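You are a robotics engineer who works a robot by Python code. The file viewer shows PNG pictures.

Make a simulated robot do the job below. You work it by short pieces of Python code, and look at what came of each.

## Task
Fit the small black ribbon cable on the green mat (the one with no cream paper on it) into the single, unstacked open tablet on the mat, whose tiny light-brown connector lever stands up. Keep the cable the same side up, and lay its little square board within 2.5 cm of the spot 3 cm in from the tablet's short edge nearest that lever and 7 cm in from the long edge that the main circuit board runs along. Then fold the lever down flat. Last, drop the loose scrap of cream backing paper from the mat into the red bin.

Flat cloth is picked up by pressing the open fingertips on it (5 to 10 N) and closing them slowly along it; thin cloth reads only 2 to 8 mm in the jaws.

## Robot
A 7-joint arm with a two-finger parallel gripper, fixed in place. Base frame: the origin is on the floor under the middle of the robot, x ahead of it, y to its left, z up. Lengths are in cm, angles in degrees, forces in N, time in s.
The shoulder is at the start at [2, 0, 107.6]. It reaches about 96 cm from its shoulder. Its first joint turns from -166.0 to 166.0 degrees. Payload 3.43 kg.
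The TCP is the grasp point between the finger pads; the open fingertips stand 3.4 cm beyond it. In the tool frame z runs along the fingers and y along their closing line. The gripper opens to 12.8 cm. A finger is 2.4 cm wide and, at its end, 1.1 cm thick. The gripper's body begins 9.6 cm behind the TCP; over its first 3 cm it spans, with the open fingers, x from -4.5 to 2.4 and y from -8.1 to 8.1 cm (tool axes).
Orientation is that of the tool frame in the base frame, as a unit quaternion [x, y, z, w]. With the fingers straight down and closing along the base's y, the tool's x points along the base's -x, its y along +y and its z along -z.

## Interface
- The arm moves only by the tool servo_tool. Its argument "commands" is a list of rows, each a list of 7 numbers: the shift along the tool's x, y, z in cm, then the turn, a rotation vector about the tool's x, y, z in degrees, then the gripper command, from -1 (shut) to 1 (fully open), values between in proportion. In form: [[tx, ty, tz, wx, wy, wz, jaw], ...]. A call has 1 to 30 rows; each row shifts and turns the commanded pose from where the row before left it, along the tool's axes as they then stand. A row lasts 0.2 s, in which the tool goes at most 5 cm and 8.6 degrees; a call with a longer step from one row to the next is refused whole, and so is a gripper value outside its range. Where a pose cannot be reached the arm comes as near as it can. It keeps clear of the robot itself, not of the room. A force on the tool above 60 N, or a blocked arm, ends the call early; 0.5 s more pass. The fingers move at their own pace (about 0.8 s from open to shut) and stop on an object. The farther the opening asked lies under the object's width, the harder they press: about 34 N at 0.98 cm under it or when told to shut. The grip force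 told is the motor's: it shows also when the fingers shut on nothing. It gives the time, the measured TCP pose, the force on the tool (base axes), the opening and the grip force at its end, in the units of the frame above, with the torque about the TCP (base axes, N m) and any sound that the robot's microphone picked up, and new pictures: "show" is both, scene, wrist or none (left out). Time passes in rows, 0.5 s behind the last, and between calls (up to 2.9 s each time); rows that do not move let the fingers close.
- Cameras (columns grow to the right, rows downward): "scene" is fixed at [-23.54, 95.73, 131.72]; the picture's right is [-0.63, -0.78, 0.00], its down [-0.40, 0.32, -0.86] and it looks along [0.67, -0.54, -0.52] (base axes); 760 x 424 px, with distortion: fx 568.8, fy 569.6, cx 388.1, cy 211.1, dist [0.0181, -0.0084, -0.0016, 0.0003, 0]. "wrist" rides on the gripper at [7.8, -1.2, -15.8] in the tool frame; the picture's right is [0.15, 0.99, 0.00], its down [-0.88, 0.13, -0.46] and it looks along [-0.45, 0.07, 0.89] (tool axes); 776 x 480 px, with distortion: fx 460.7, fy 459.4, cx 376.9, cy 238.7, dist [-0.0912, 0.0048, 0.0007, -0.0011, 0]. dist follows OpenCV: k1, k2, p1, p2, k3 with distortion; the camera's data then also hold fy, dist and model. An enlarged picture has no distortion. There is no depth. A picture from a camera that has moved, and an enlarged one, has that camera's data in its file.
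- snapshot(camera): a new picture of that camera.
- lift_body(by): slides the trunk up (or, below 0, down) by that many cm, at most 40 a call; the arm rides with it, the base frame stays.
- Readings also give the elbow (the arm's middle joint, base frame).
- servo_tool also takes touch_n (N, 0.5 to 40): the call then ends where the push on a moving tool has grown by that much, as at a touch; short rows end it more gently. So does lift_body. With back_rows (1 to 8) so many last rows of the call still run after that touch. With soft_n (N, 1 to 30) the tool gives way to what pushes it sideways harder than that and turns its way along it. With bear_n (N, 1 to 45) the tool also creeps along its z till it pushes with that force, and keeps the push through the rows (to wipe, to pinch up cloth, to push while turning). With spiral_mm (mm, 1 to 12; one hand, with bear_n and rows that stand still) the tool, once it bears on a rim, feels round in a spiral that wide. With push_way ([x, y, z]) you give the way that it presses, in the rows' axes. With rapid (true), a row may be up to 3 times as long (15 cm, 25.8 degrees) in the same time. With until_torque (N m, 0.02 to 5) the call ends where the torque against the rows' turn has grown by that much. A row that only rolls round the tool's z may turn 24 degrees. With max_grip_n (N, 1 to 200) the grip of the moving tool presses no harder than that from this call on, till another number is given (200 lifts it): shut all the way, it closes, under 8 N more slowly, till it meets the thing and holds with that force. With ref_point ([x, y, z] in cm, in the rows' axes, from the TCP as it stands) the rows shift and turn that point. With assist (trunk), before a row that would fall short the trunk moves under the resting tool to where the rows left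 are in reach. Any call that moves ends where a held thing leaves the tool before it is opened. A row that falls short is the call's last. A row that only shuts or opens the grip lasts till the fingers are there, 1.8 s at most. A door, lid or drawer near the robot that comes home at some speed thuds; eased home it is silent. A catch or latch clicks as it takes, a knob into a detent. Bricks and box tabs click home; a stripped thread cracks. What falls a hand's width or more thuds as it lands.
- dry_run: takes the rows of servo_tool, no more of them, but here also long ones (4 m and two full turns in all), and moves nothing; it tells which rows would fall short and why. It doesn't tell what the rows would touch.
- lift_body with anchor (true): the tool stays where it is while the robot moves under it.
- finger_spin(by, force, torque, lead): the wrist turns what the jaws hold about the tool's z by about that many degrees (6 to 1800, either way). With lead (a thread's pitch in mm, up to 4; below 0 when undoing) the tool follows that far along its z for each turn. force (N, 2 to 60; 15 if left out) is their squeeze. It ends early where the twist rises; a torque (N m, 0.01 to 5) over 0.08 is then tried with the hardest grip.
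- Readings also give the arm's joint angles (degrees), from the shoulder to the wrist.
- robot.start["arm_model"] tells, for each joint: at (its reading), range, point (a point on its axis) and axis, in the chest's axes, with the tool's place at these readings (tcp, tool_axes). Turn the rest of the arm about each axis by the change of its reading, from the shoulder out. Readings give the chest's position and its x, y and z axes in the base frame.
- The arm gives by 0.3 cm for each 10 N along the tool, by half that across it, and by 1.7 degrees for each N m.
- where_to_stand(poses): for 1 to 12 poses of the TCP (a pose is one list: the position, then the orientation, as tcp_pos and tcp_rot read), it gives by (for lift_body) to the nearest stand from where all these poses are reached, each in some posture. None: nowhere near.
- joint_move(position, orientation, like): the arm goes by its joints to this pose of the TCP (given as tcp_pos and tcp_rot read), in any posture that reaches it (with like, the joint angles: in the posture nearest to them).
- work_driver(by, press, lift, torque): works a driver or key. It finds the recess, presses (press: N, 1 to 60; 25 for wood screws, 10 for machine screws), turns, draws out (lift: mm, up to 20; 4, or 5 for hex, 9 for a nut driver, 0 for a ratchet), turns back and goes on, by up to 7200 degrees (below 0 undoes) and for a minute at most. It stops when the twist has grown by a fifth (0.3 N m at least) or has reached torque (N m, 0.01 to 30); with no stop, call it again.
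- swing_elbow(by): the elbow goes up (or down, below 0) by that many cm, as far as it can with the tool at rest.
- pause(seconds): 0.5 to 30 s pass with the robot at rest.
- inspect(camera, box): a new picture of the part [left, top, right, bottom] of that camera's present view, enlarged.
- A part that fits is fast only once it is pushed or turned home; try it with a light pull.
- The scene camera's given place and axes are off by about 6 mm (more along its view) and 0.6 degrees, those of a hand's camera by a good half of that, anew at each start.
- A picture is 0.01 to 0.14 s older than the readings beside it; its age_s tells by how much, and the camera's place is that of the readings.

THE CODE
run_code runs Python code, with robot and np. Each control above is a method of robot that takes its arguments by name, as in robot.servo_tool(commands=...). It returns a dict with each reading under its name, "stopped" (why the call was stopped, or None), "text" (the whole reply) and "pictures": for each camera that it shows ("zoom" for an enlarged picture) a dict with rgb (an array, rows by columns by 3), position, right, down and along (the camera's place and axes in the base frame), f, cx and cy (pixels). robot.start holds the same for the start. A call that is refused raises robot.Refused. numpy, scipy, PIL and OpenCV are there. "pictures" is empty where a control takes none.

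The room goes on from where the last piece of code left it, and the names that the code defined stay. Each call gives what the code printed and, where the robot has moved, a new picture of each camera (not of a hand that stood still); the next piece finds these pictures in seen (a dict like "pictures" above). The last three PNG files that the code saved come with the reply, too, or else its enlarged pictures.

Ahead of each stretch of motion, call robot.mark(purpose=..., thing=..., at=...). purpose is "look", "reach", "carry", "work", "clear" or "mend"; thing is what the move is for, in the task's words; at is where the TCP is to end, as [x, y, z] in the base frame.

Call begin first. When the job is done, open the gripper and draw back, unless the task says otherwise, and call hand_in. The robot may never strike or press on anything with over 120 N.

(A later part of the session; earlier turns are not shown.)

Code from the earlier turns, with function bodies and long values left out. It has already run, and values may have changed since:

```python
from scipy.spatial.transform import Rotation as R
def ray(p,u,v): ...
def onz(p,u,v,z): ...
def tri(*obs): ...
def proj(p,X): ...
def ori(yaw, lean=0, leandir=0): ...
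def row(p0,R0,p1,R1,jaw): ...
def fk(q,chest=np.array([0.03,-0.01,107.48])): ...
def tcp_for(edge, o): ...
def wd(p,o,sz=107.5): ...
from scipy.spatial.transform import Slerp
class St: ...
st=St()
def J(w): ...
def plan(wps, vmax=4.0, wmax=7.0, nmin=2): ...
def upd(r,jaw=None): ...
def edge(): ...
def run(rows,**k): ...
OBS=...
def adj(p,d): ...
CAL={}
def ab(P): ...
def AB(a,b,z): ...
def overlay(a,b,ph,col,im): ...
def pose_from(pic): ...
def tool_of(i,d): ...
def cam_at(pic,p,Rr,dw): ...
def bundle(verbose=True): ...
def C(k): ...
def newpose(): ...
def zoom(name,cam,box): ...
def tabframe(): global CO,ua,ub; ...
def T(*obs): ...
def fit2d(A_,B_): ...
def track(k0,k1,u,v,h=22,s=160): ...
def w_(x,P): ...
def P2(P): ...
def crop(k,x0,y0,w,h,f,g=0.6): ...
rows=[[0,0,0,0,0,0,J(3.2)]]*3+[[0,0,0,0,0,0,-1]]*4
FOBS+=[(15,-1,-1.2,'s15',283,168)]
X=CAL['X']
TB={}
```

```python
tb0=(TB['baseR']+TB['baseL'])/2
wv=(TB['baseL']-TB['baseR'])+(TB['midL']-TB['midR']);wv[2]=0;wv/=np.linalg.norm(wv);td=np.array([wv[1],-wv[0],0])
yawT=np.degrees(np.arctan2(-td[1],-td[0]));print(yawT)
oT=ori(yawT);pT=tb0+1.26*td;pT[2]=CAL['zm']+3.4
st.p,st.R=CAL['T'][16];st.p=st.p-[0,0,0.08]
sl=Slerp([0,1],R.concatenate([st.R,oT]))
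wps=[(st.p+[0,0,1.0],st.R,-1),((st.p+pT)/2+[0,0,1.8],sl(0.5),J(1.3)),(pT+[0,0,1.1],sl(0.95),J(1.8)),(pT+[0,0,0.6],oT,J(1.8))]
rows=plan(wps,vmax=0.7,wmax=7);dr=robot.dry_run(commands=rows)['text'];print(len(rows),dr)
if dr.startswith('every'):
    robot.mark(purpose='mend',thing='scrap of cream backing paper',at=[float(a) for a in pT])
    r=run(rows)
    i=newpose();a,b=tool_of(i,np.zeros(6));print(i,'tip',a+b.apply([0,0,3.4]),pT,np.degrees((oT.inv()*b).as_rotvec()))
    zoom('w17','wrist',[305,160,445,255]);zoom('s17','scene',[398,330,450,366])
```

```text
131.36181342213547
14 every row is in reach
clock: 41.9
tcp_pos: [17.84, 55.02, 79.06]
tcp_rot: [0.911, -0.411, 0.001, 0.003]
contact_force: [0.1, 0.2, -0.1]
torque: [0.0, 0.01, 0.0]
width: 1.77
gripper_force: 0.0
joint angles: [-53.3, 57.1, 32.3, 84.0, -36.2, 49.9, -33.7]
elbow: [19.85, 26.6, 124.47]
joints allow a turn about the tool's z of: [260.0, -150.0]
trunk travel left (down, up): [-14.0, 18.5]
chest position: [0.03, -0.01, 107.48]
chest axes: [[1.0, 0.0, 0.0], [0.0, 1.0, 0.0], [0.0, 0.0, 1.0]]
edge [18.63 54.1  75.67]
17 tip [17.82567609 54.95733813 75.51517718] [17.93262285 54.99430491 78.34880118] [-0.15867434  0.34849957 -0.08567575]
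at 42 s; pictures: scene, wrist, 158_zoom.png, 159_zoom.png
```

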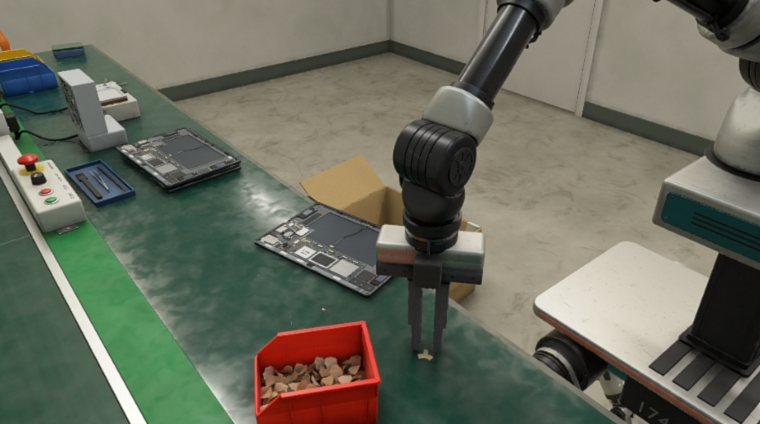

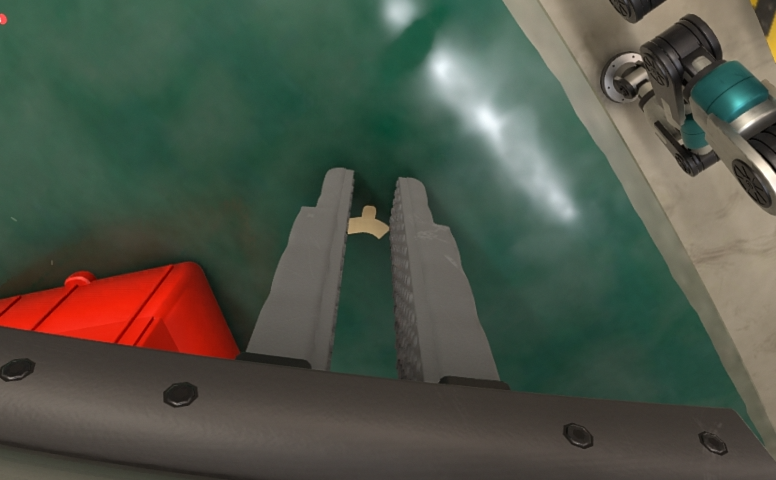

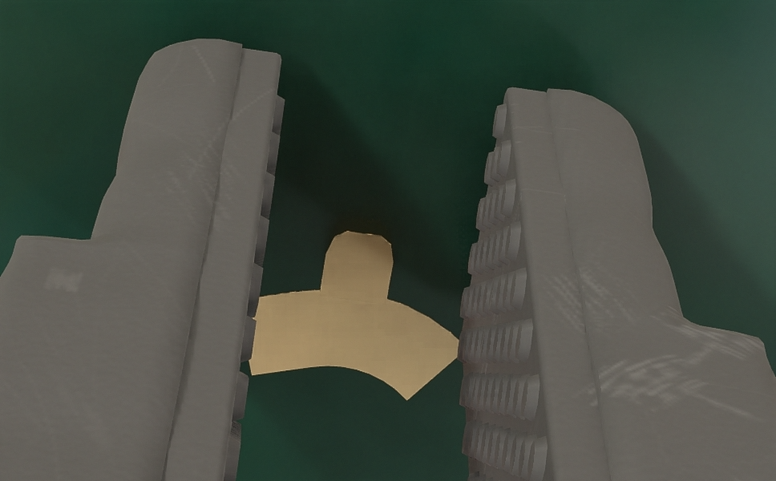

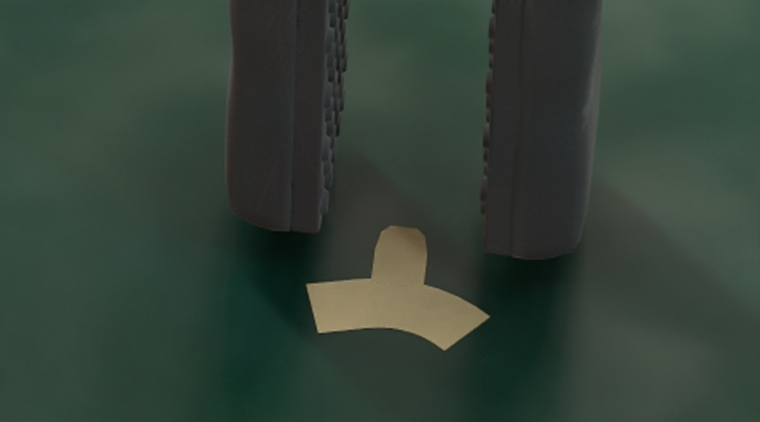

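```python
OBS['m_q2'].append(('w17',407,400));OBS['m_q3'].append(('w17',251,375))
FOBS+=[(17,-1,-1.2,'s17',320,235),(17,1,-1.2,'s17',485,254)]
bundle(False);X=CAL['X']
tb0=(np.array(T(('w16b',379,170),('s16b',407,201),('w17',388,299))[0])+np.array(T(('w16b',310,255),('s16b',337,192),('w17',321,290))[0]))/2
st.p,st.R=CAL['T'][17]
f=st.p+st.R.apply([-1.2,0,3.4]);print('front edge rel',(f-tb0)@td,(f-tb0)@wv,f[2]-CAL['zm'])
d=tb0+0.07*td-f;d[2]=CAL['zm']+0.15-f[2]
rows=plan([(st.p+d,st.R,J(1.8))],vmax=0.2)+[[0,0,0.06,0,0,0,J(1.8)]]*8
r=run(rows,touch_n=2.5)
i=newpose();a,b=tool_of(i,np.zeros(6));print(i,'tip',a+b.apply([0,0,3.4]))
zoom('w18','wrist',[305,160,445,255]);zoom('s18','scene',[398,330,450,366])
```

```text
cost 30.144409130617518 
ds [-0.18 -0.26  0.59 -0.02  0.61  0.41] 
dw [ 0.22 -0.03  0.73 -0.03  0.08 -0.1 ] 
df [-0.01  0.08 -0.01] zm 74.94
[[-0.04 -0.06  0.06 -0.01 -0.    0.06]
 [-0.03  0.01 -0.01  0.   -0.   -0.01]
 [ 0.05 -0.05  0.06  0.04 -0.03 -0.02]
 [-0.04 -0.04 -0.05  0.    0.01  0.  ]
 [-0.02  0.04 -0.    0.02  0.02 -0.04]
 [ 0.03  0.02 -0.06 -0.02  0.02 -0.02]
 [ 0.    0.    0.   -0.   -0.   -0.  ]
 [-0.   -0.04 -0.03 -0.    0.    0.02]
 [ 0.02  0.03 -0.02 -0.01  0.01 -0.02]
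 [-0.09  0.    0.    0.    0.02  0.06]
 [ 0.03 -0.03 -0.05  0.01 -0.02 -0.08]
 [-0.01  0.04  0.01 -0.   -0.    0.  ]
 [-0.01  0.01 -0.   -0.    0.    0.  ]
 [-0.   -0.   -0.   -0.   -0.   -0.  ]
 [ 0.07  0.05  0.05  0.01 -0.02  0.01]
 [ 0.01 -0.01  0.01  0.   -0.   -0.  ]
 [ 0.01 -0.04 -0.01  0.    0.   -0.01]
 [ 0.02  0.07  0.03  0.01 -0.01  0.01]]
front edge rel -0.0275558448537207 -0.02132591144884523 0.5980232131740735
clock: 44.5
tcp_pos: [17.9, 54.92, 78.41]
tcp_rot: [0.911, -0.411, 0.002, 0.002]
contact_force: [0.2, -0.7, -0.1]
torque: [-0.01, -0.01, 0.03]
width: 1.77
gripper_force: 0.1
joint angles: [-53.4, 57.5, 32.0, 84.2, -36.5, 49.2, -33.6]
elbow: [19.67, 27.05, 124.13]
joints allow a turn about the tool's z of: [260.0, -150.0]
trunk travel left (down, up): [-14.0, 18.5]
chest position: [0.03, -0.01, 107.48]
chest axes: [[1.0, 0.0, 0.0], [0.0, 1.0, 0.0], [0.0, 0.0, 1.0]]
stopped in row 10: the force on the tool changed by as much as was asked; the commanded pose now lies on the row's line, as far along as the tool got
edge [18.7  54.   75.02]
18 tip [17.83328839 54.9225211  74.93789193]
at 44 s; pictures: scene, wrist, 163_zoom.png, 164_zoom.png
```

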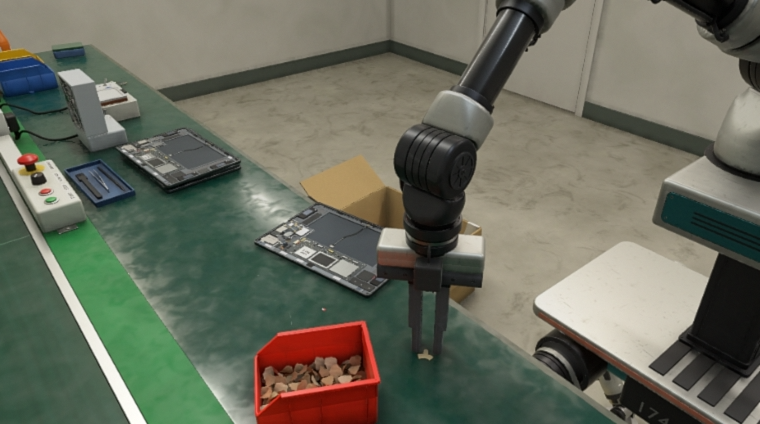

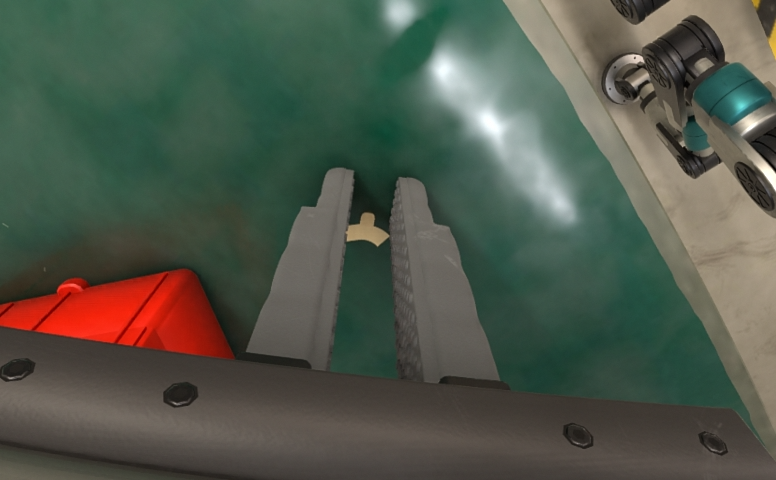

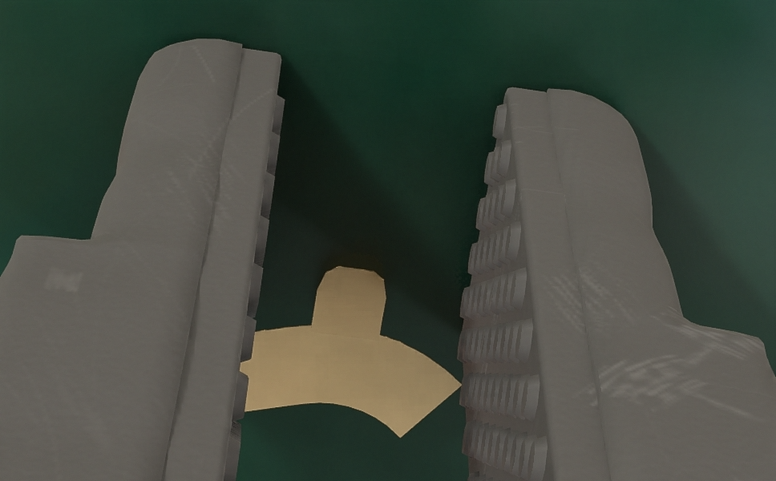

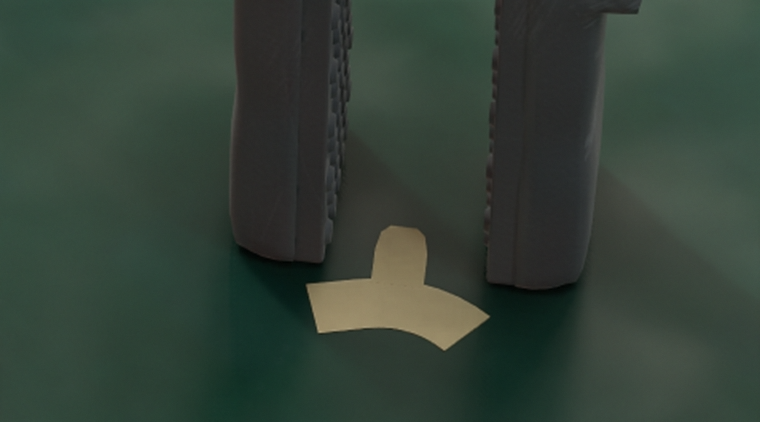

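```python
rows=[[0,0,0,0,0,0,J(w)] for w in (1.4,1.04,0.7,0.36,0.36)]
r=run(rows,max_grip_n=4)
i=newpose()
zoom('w19','wrist',[305,160,445,255]);zoom('s19','scene',[398,330,450,366])
```

```text
clock: 46.0
tcp_pos: [17.89, 54.91, 78.41]
tcp_rot: [0.911, -0.411, 0.002, 0.002]
contact_force: [-0.3, -0.8, 0.9]
mean force: [-0.12, 0.08, 0.2]
torque: [0.01, 0.01, 0.01]
width: 0.52
gripper_force: 6.0
joint angles: [-53.4, 57.5, 32.0, 84.2, -36.5, 49.2, -33.6]
elbow: [19.67, 27.05, 124.13]
joints allow a turn about the tool's z of: [260.0, -150.0]
trunk travel left (down, up): [-14.0, 18.5]
chest position: [0.03, -0.01, 107.48]
chest axes: [[1.0, 0.0, 0.0], [0.0, 1.0, 0.0], [0.0, 0.0, 1.0]]
edge [18.69 53.99 75.02]
at 46 s; pictures: scene, wrist, 168_zoom.png, 169_zoom.png
```

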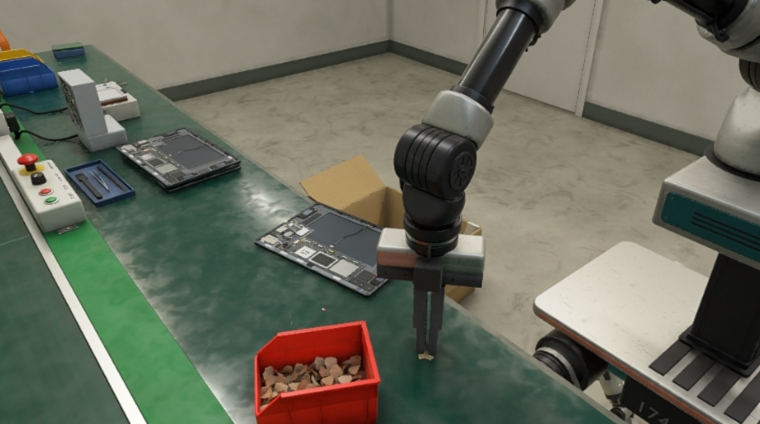

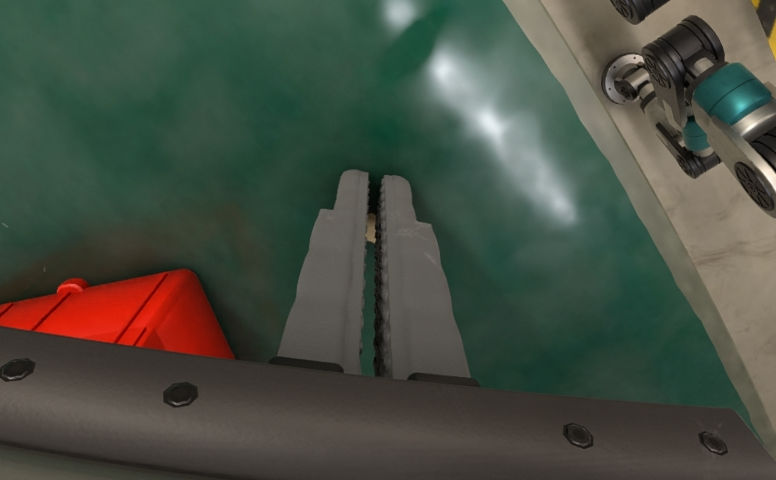

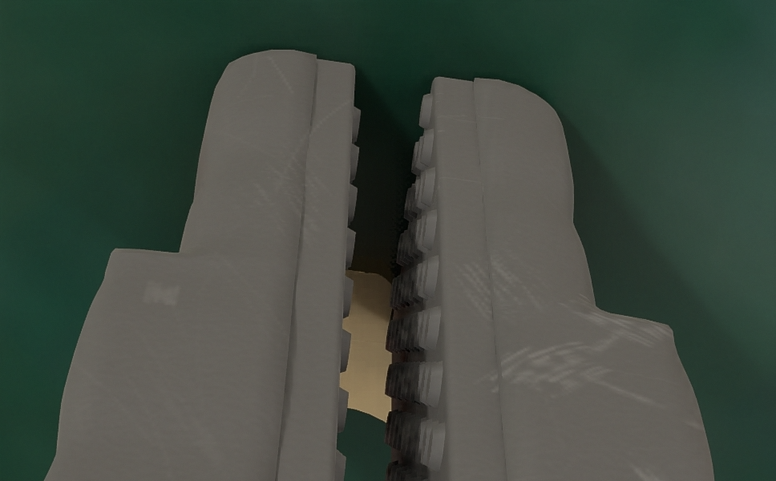

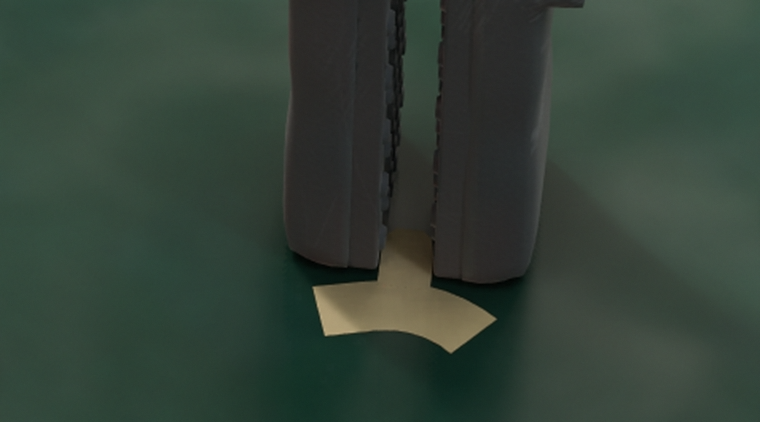

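```python
BIN=[onz(C('s_bin'),u,v,CAL['X']['bin1'][2]) for u,v in [(540,58),(229,100),(242,315),(593,268)]]
binc=np.mean(BIN,0);print(binc)
oB=ori(yawT-15,17,76)
pB=np.array([binc[0]+0.1,binc[1]+0.2,81.3])-oB.apply([-1.3,0,3.4]);print(pB,wd(pB,oB),wd(pB+[0,0,4],oB))
st.p,st.R=tool_of(19,np.zeros(6))
robot.mark(purpose='carry',thing='scrap of cream backing paper',at=[float(a) for a in pB])
r=run(plan([(st.p+[0,0.3,4.0],st.R,J(0.36))],vmax=1.3))
i=newpose()
zoom('s20','scene',[395,305,460,366])
```

```text
[19.10093413 70.27510251 82.41791478]
[19.54816892 68.38775351 84.26182412] 63.26956670698427 63.44413810025785
clock: 47.6
tcp_pos: [17.88, 55.21, 82.4]
tcp_rot: [0.911, -0.411, 0.001, 0.003]
contact_force: [0.3, 0.6, -0.2]
torque: [-0.02, 0.0, 0.01]
width: 0.51
gripper_force: 5.5
joint angles: [-52.5, 54.0, 33.8, 84.0, -34.5, 53.0, -34.9]
elbow: [18.82, 25.71, 126.46]
joints allow a turn about the tool's z of: [260.0, -150.0]
trunk travel left (down, up): [-14.0, 18.5]
chest position: [0.03, -0.01, 107.48]
chest axes: [[1.0, 0.0, 0.0], [0.0, 1.0, 0.0], [0.0, 0.0, 1.0]]
edge [18.67 54.29 79.01]
at 48 s; pictures: scene, wrist, 173_zoom.png
```

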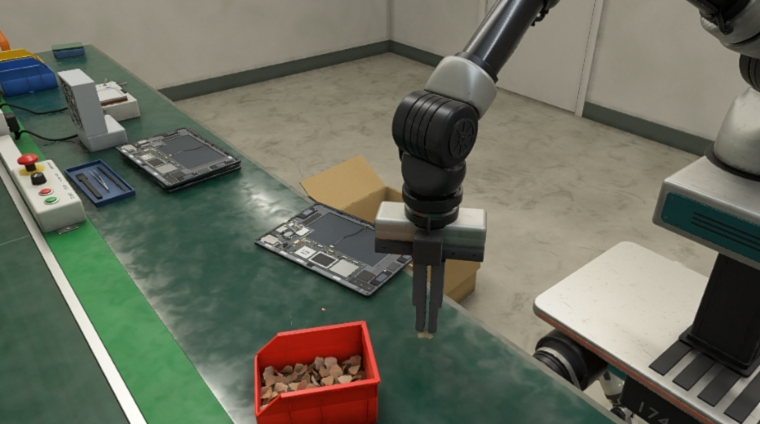

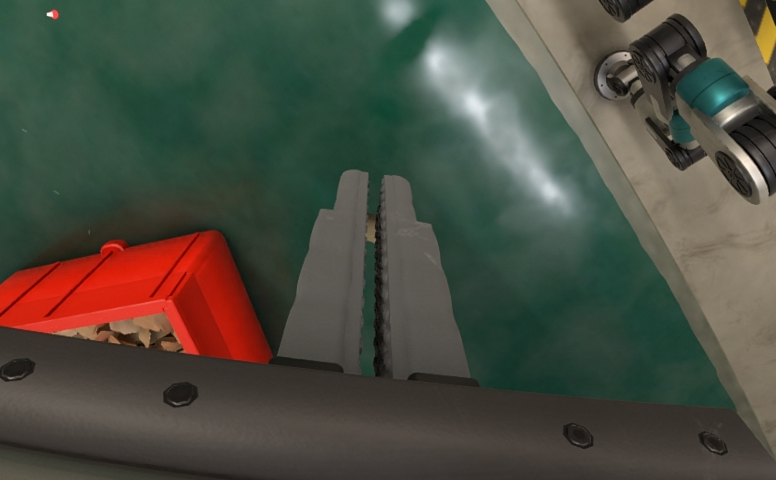

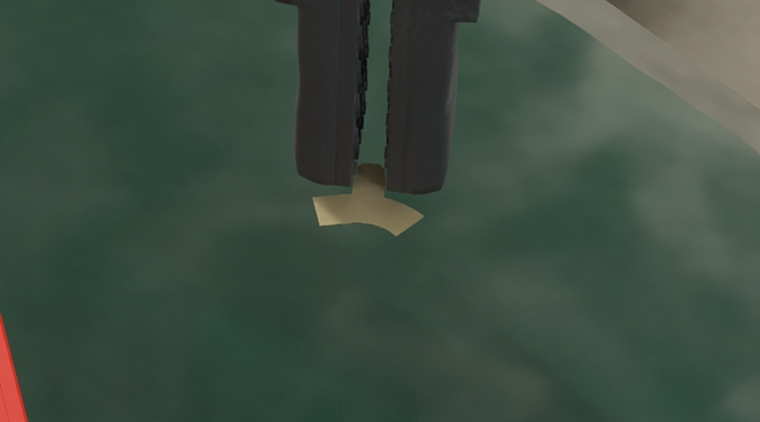

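```python
st.p,st.R=tool_of(20,np.zeros(6))
oB=ori(yawT,11,76)
pB=np.array([binc[0]-0.1,binc[1]+0.5,81.3])-oB.apply([-1.3,0,3.4]);print(pB,wd(pB,oB))
sl=Slerp([0,1],R.concatenate([st.R,oB]));j=J(0.36)
wps=[([18.1,58,87.2],sl(0.25),j),([18.8,63.5,88.8],sl(0.6),j),(pB+[-0.1,-0.8,3.0],sl(0.95),j),(pB,oB,j)]
rows=plan(wps,vmax=2.0);dr=robot.dry_run(commands=rows)['text'];print(len(rows),dr)
if dr.startswith('every'):
    robot.mark(purpose='carry',thing='scrap of cream backing paper',at=[float(a) for a in pB])
    r=run(rows)
    i=newpose()
    zoom('s21','scene',[240,305,400,424])
```

```text
[19.70632677 69.18307803 84.49654177] 66.64383177064882
13 every row is in reach
clock: 50.8
tcp_pos: [19.81, 69.35, 84.61]
tcp_rot: [0.907, -0.409, -0.018, -0.096]
contact_force: [0.0, 0.7, -0.5]
torque: [-0.01, 0.02, -0.01]
width: 0.51
gripper_force: 6.0
joint angles: [-61.6, 66.2, 33.2, 53.2, -35.6, 57.3, -40.3]
elbow: [16.47, 30.85, 118.92]
joints allow a turn about the tool's z of: [240.0, -140.0]
trunk travel left (down, up): [-14.0, 18.5]
chest position: [0.03, -0.01, 107.48]
chest axes: [[1.0, 0.0, 0.0], [0.0, 1.0, 0.0], [0.0, 0.0, 1.0]]
edge [20.76 69.11 81.14]
at 51 s; pictures: scene, wrist, 178_zoom.png
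```

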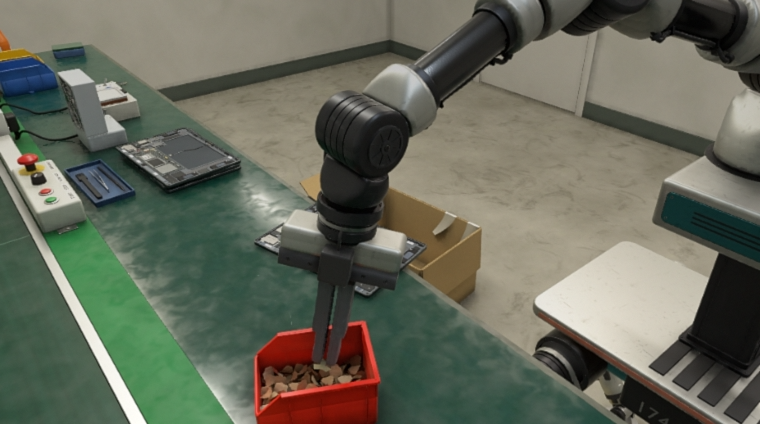

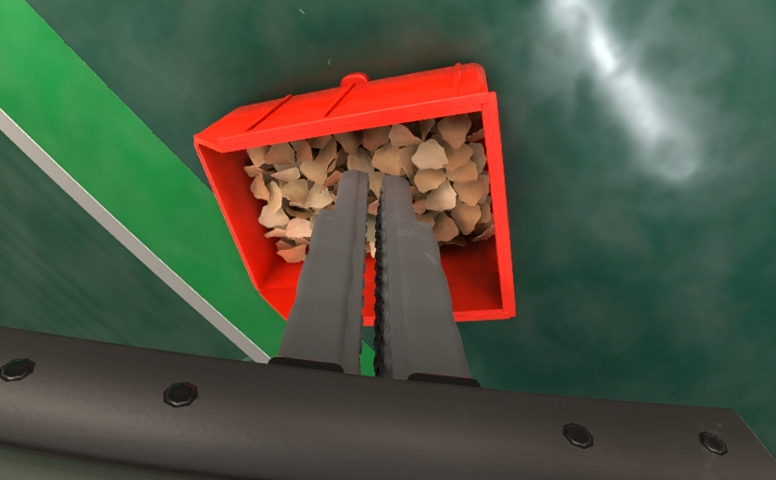

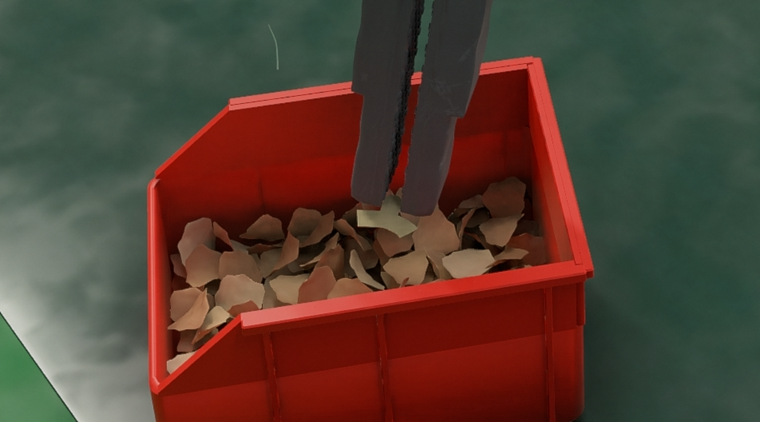

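```python
pE=np.array([22,55,101.0])
robot.mark(purpose='clear',thing='scrap of cream backing paper',at=[float(a) for a in pE])
r=run([[0,0,0,0,0,0,J(1.5)],[0,0,0,0,0,0,J(3.6)]])
i=newpose()
zoom('w22','wrist',[280,120,470,270]);zoom('s22','scene',[240,305,400,424])
```

```text
clock: 51.8
tcp_pos: [19.79, 69.36, 84.6]
tcp_rot: [0.907, -0.409, -0.018, -0.096]
contact_force: [0.3, 1.2, 0.2]
mean force: [-0.09, -0.14, 0.2]
torque: [0.02, 0.0, -0.03]
width: 3.63
gripper_force: 0.1
joint angles: [-61.6, 66.2, 33.2, 53.1, -35.6, 57.3, -40.3]
elbow: [16.47, 30.85, 118.92]
joints allow a turn about the tool's z of: [240.0, -140.0]
trunk travel left (down, up): [-14.0, 18.5]
chest position: [0.03, -0.01, 107.48]
chest axes: [[1.0, 0.0, 0.0], [0.0, 1.0, 0.0], [0.0, 0.0, 1.0]]
edge [20.74 69.12 81.13]
at 52 s; pictures: scene, wrist, 182_zoom.png, 183_zoom.png
```

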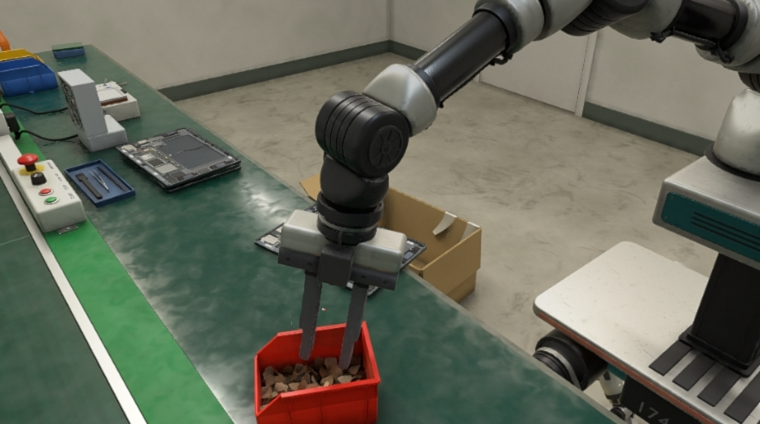

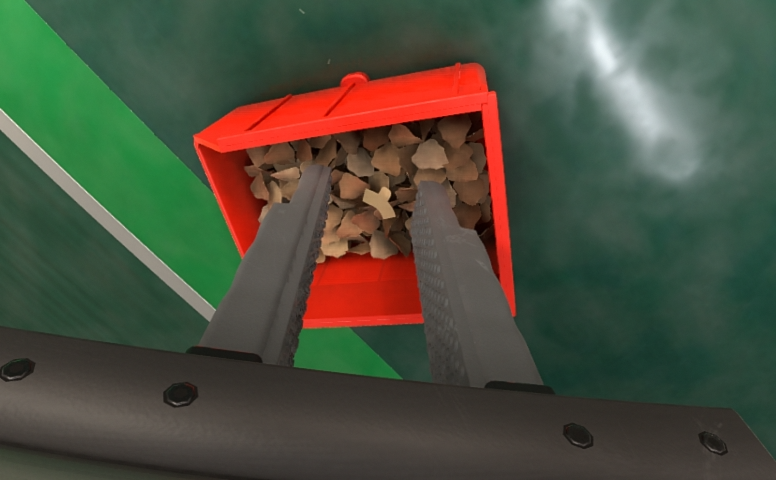

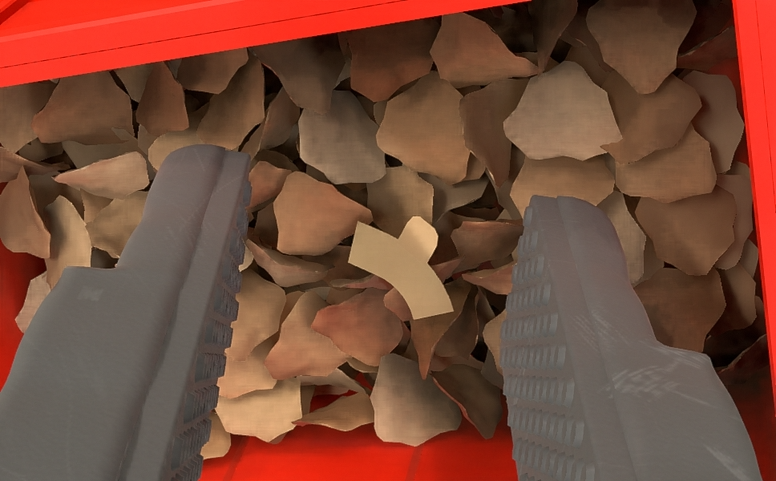

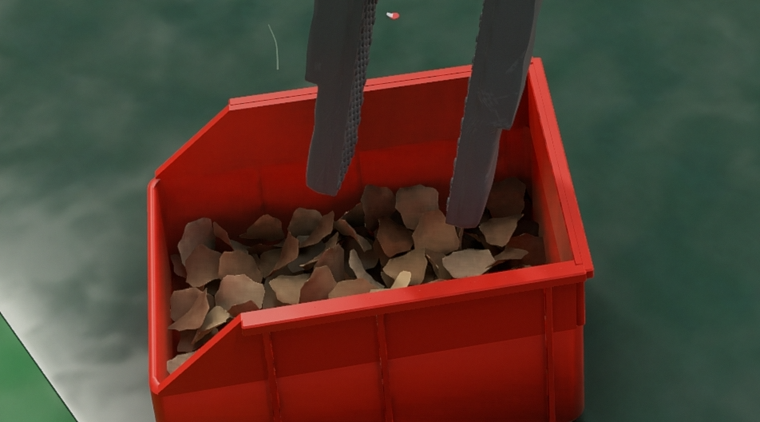

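```python
st.p,st.R=tool_of(22,np.zeros(6))
oE=ori(yawT);sl=Slerp([0,1],R.concatenate([st.R,oE]))
rows=plan([(st.p+[-0.1,-1.0,5.5],st.R,J(3.6)),(pE,oE,1.0)],vmax=3.0);dr=robot.dry_run(commands=rows)['text'];print(len(rows),dr)
if dr.startswith('every'):
    r=run(rows)
    zoom('sF','scene',[266,212,322,250]);zoom('sF2','scene',[280,232,312,250]);zoom('sF3','scene',[240,305,400,424])
    for uv in [(398,145),(449,185),(337,165),(391,209),(532,175),(380,366)]: print(uv,track('s7b','sF',*uv,h=12,s=30))
```

```text
10 every row is in reach
clock: 54.7
tcp_pos: [22.07, 55.12, 101.17]
tcp_rot: [0.912, -0.411, -0.001, 0.0]
contact_force: [1.0, 0.0, 0.1]
torque: [0.03, 0.0, -0.01]
width: 12.53
gripper_force: 0.1
joint angles: [-46.4, 42.0, 40.5, 72.8, -26.7, 74.5, -44.9]
elbow: [18.39, 20.58, 132.46]
joints allow a turn about the tool's z of: [240.0, -140.0]
trunk travel left (down, up): [-14.0, 18.5]
chest position: [0.03, -0.01, 107.47]
chest axes: [[1.0, 0.0, 0.0], [0.0, 1.0, 0.0], [0.0, 0.0, 1.0]]
edge [22.86 54.22 97.77]
(398, 145) (398, 145, 0.95)
(449, 185) (449, 185, 0.98)
(337, 165) (337, 165, 1.0)
(391, 209) (391, 209, 1.0)
(532, 175) (532, 175, 0.99)
(380, 366) (380, 366, 0.91)
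at 55 s; pictures: scene, wrist, 187_zoom.png, 188_zoom.png, 189_zoom.png
```

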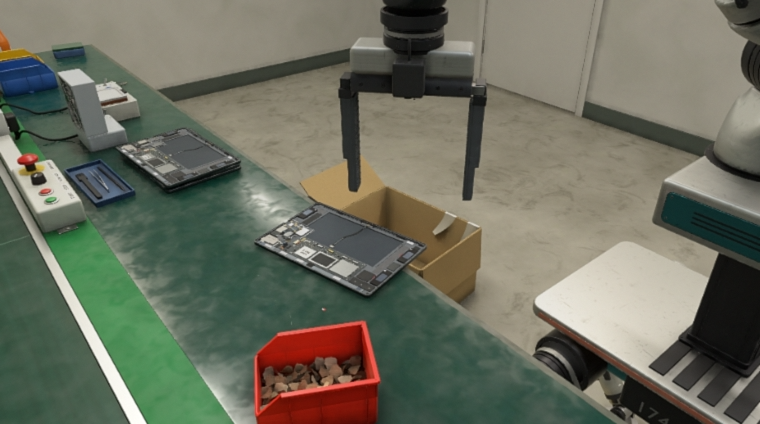

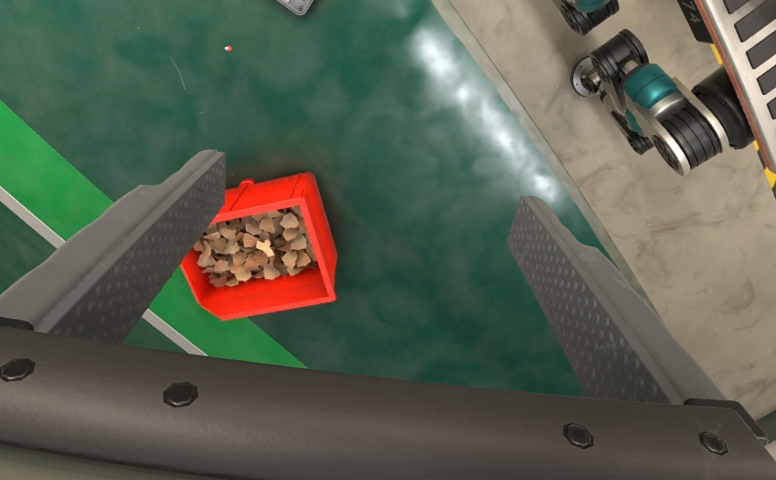

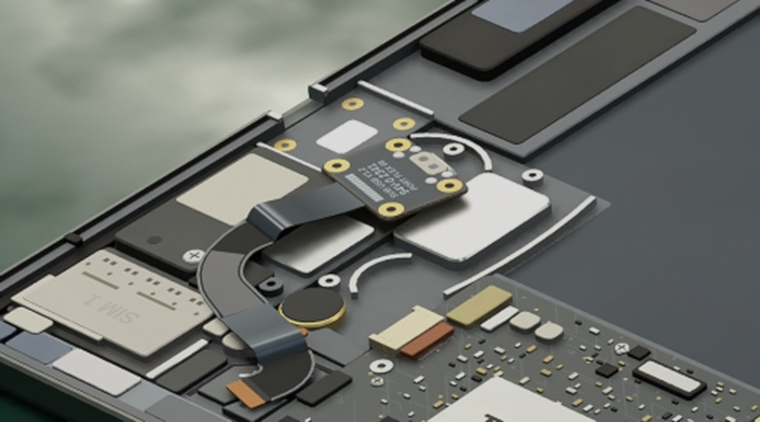

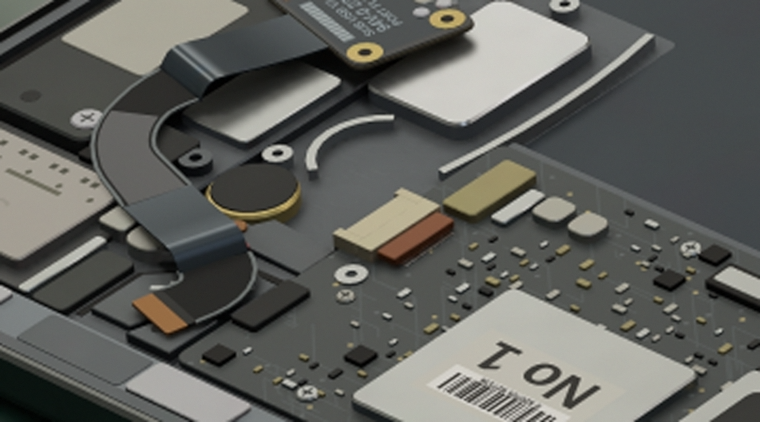

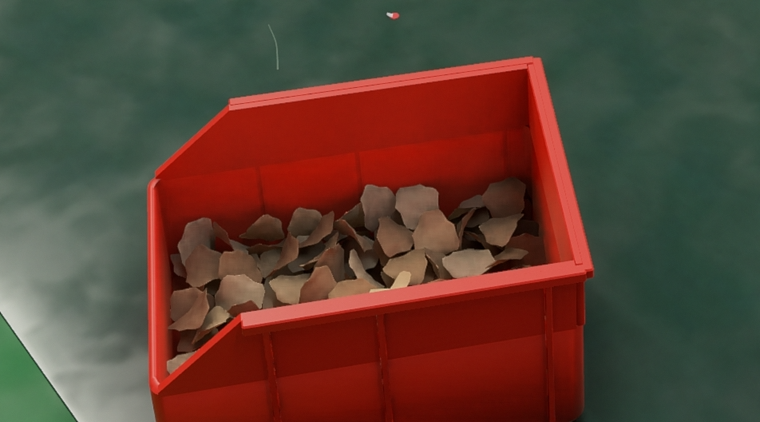

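Request:
hand_in()

```text
Handed in.
```

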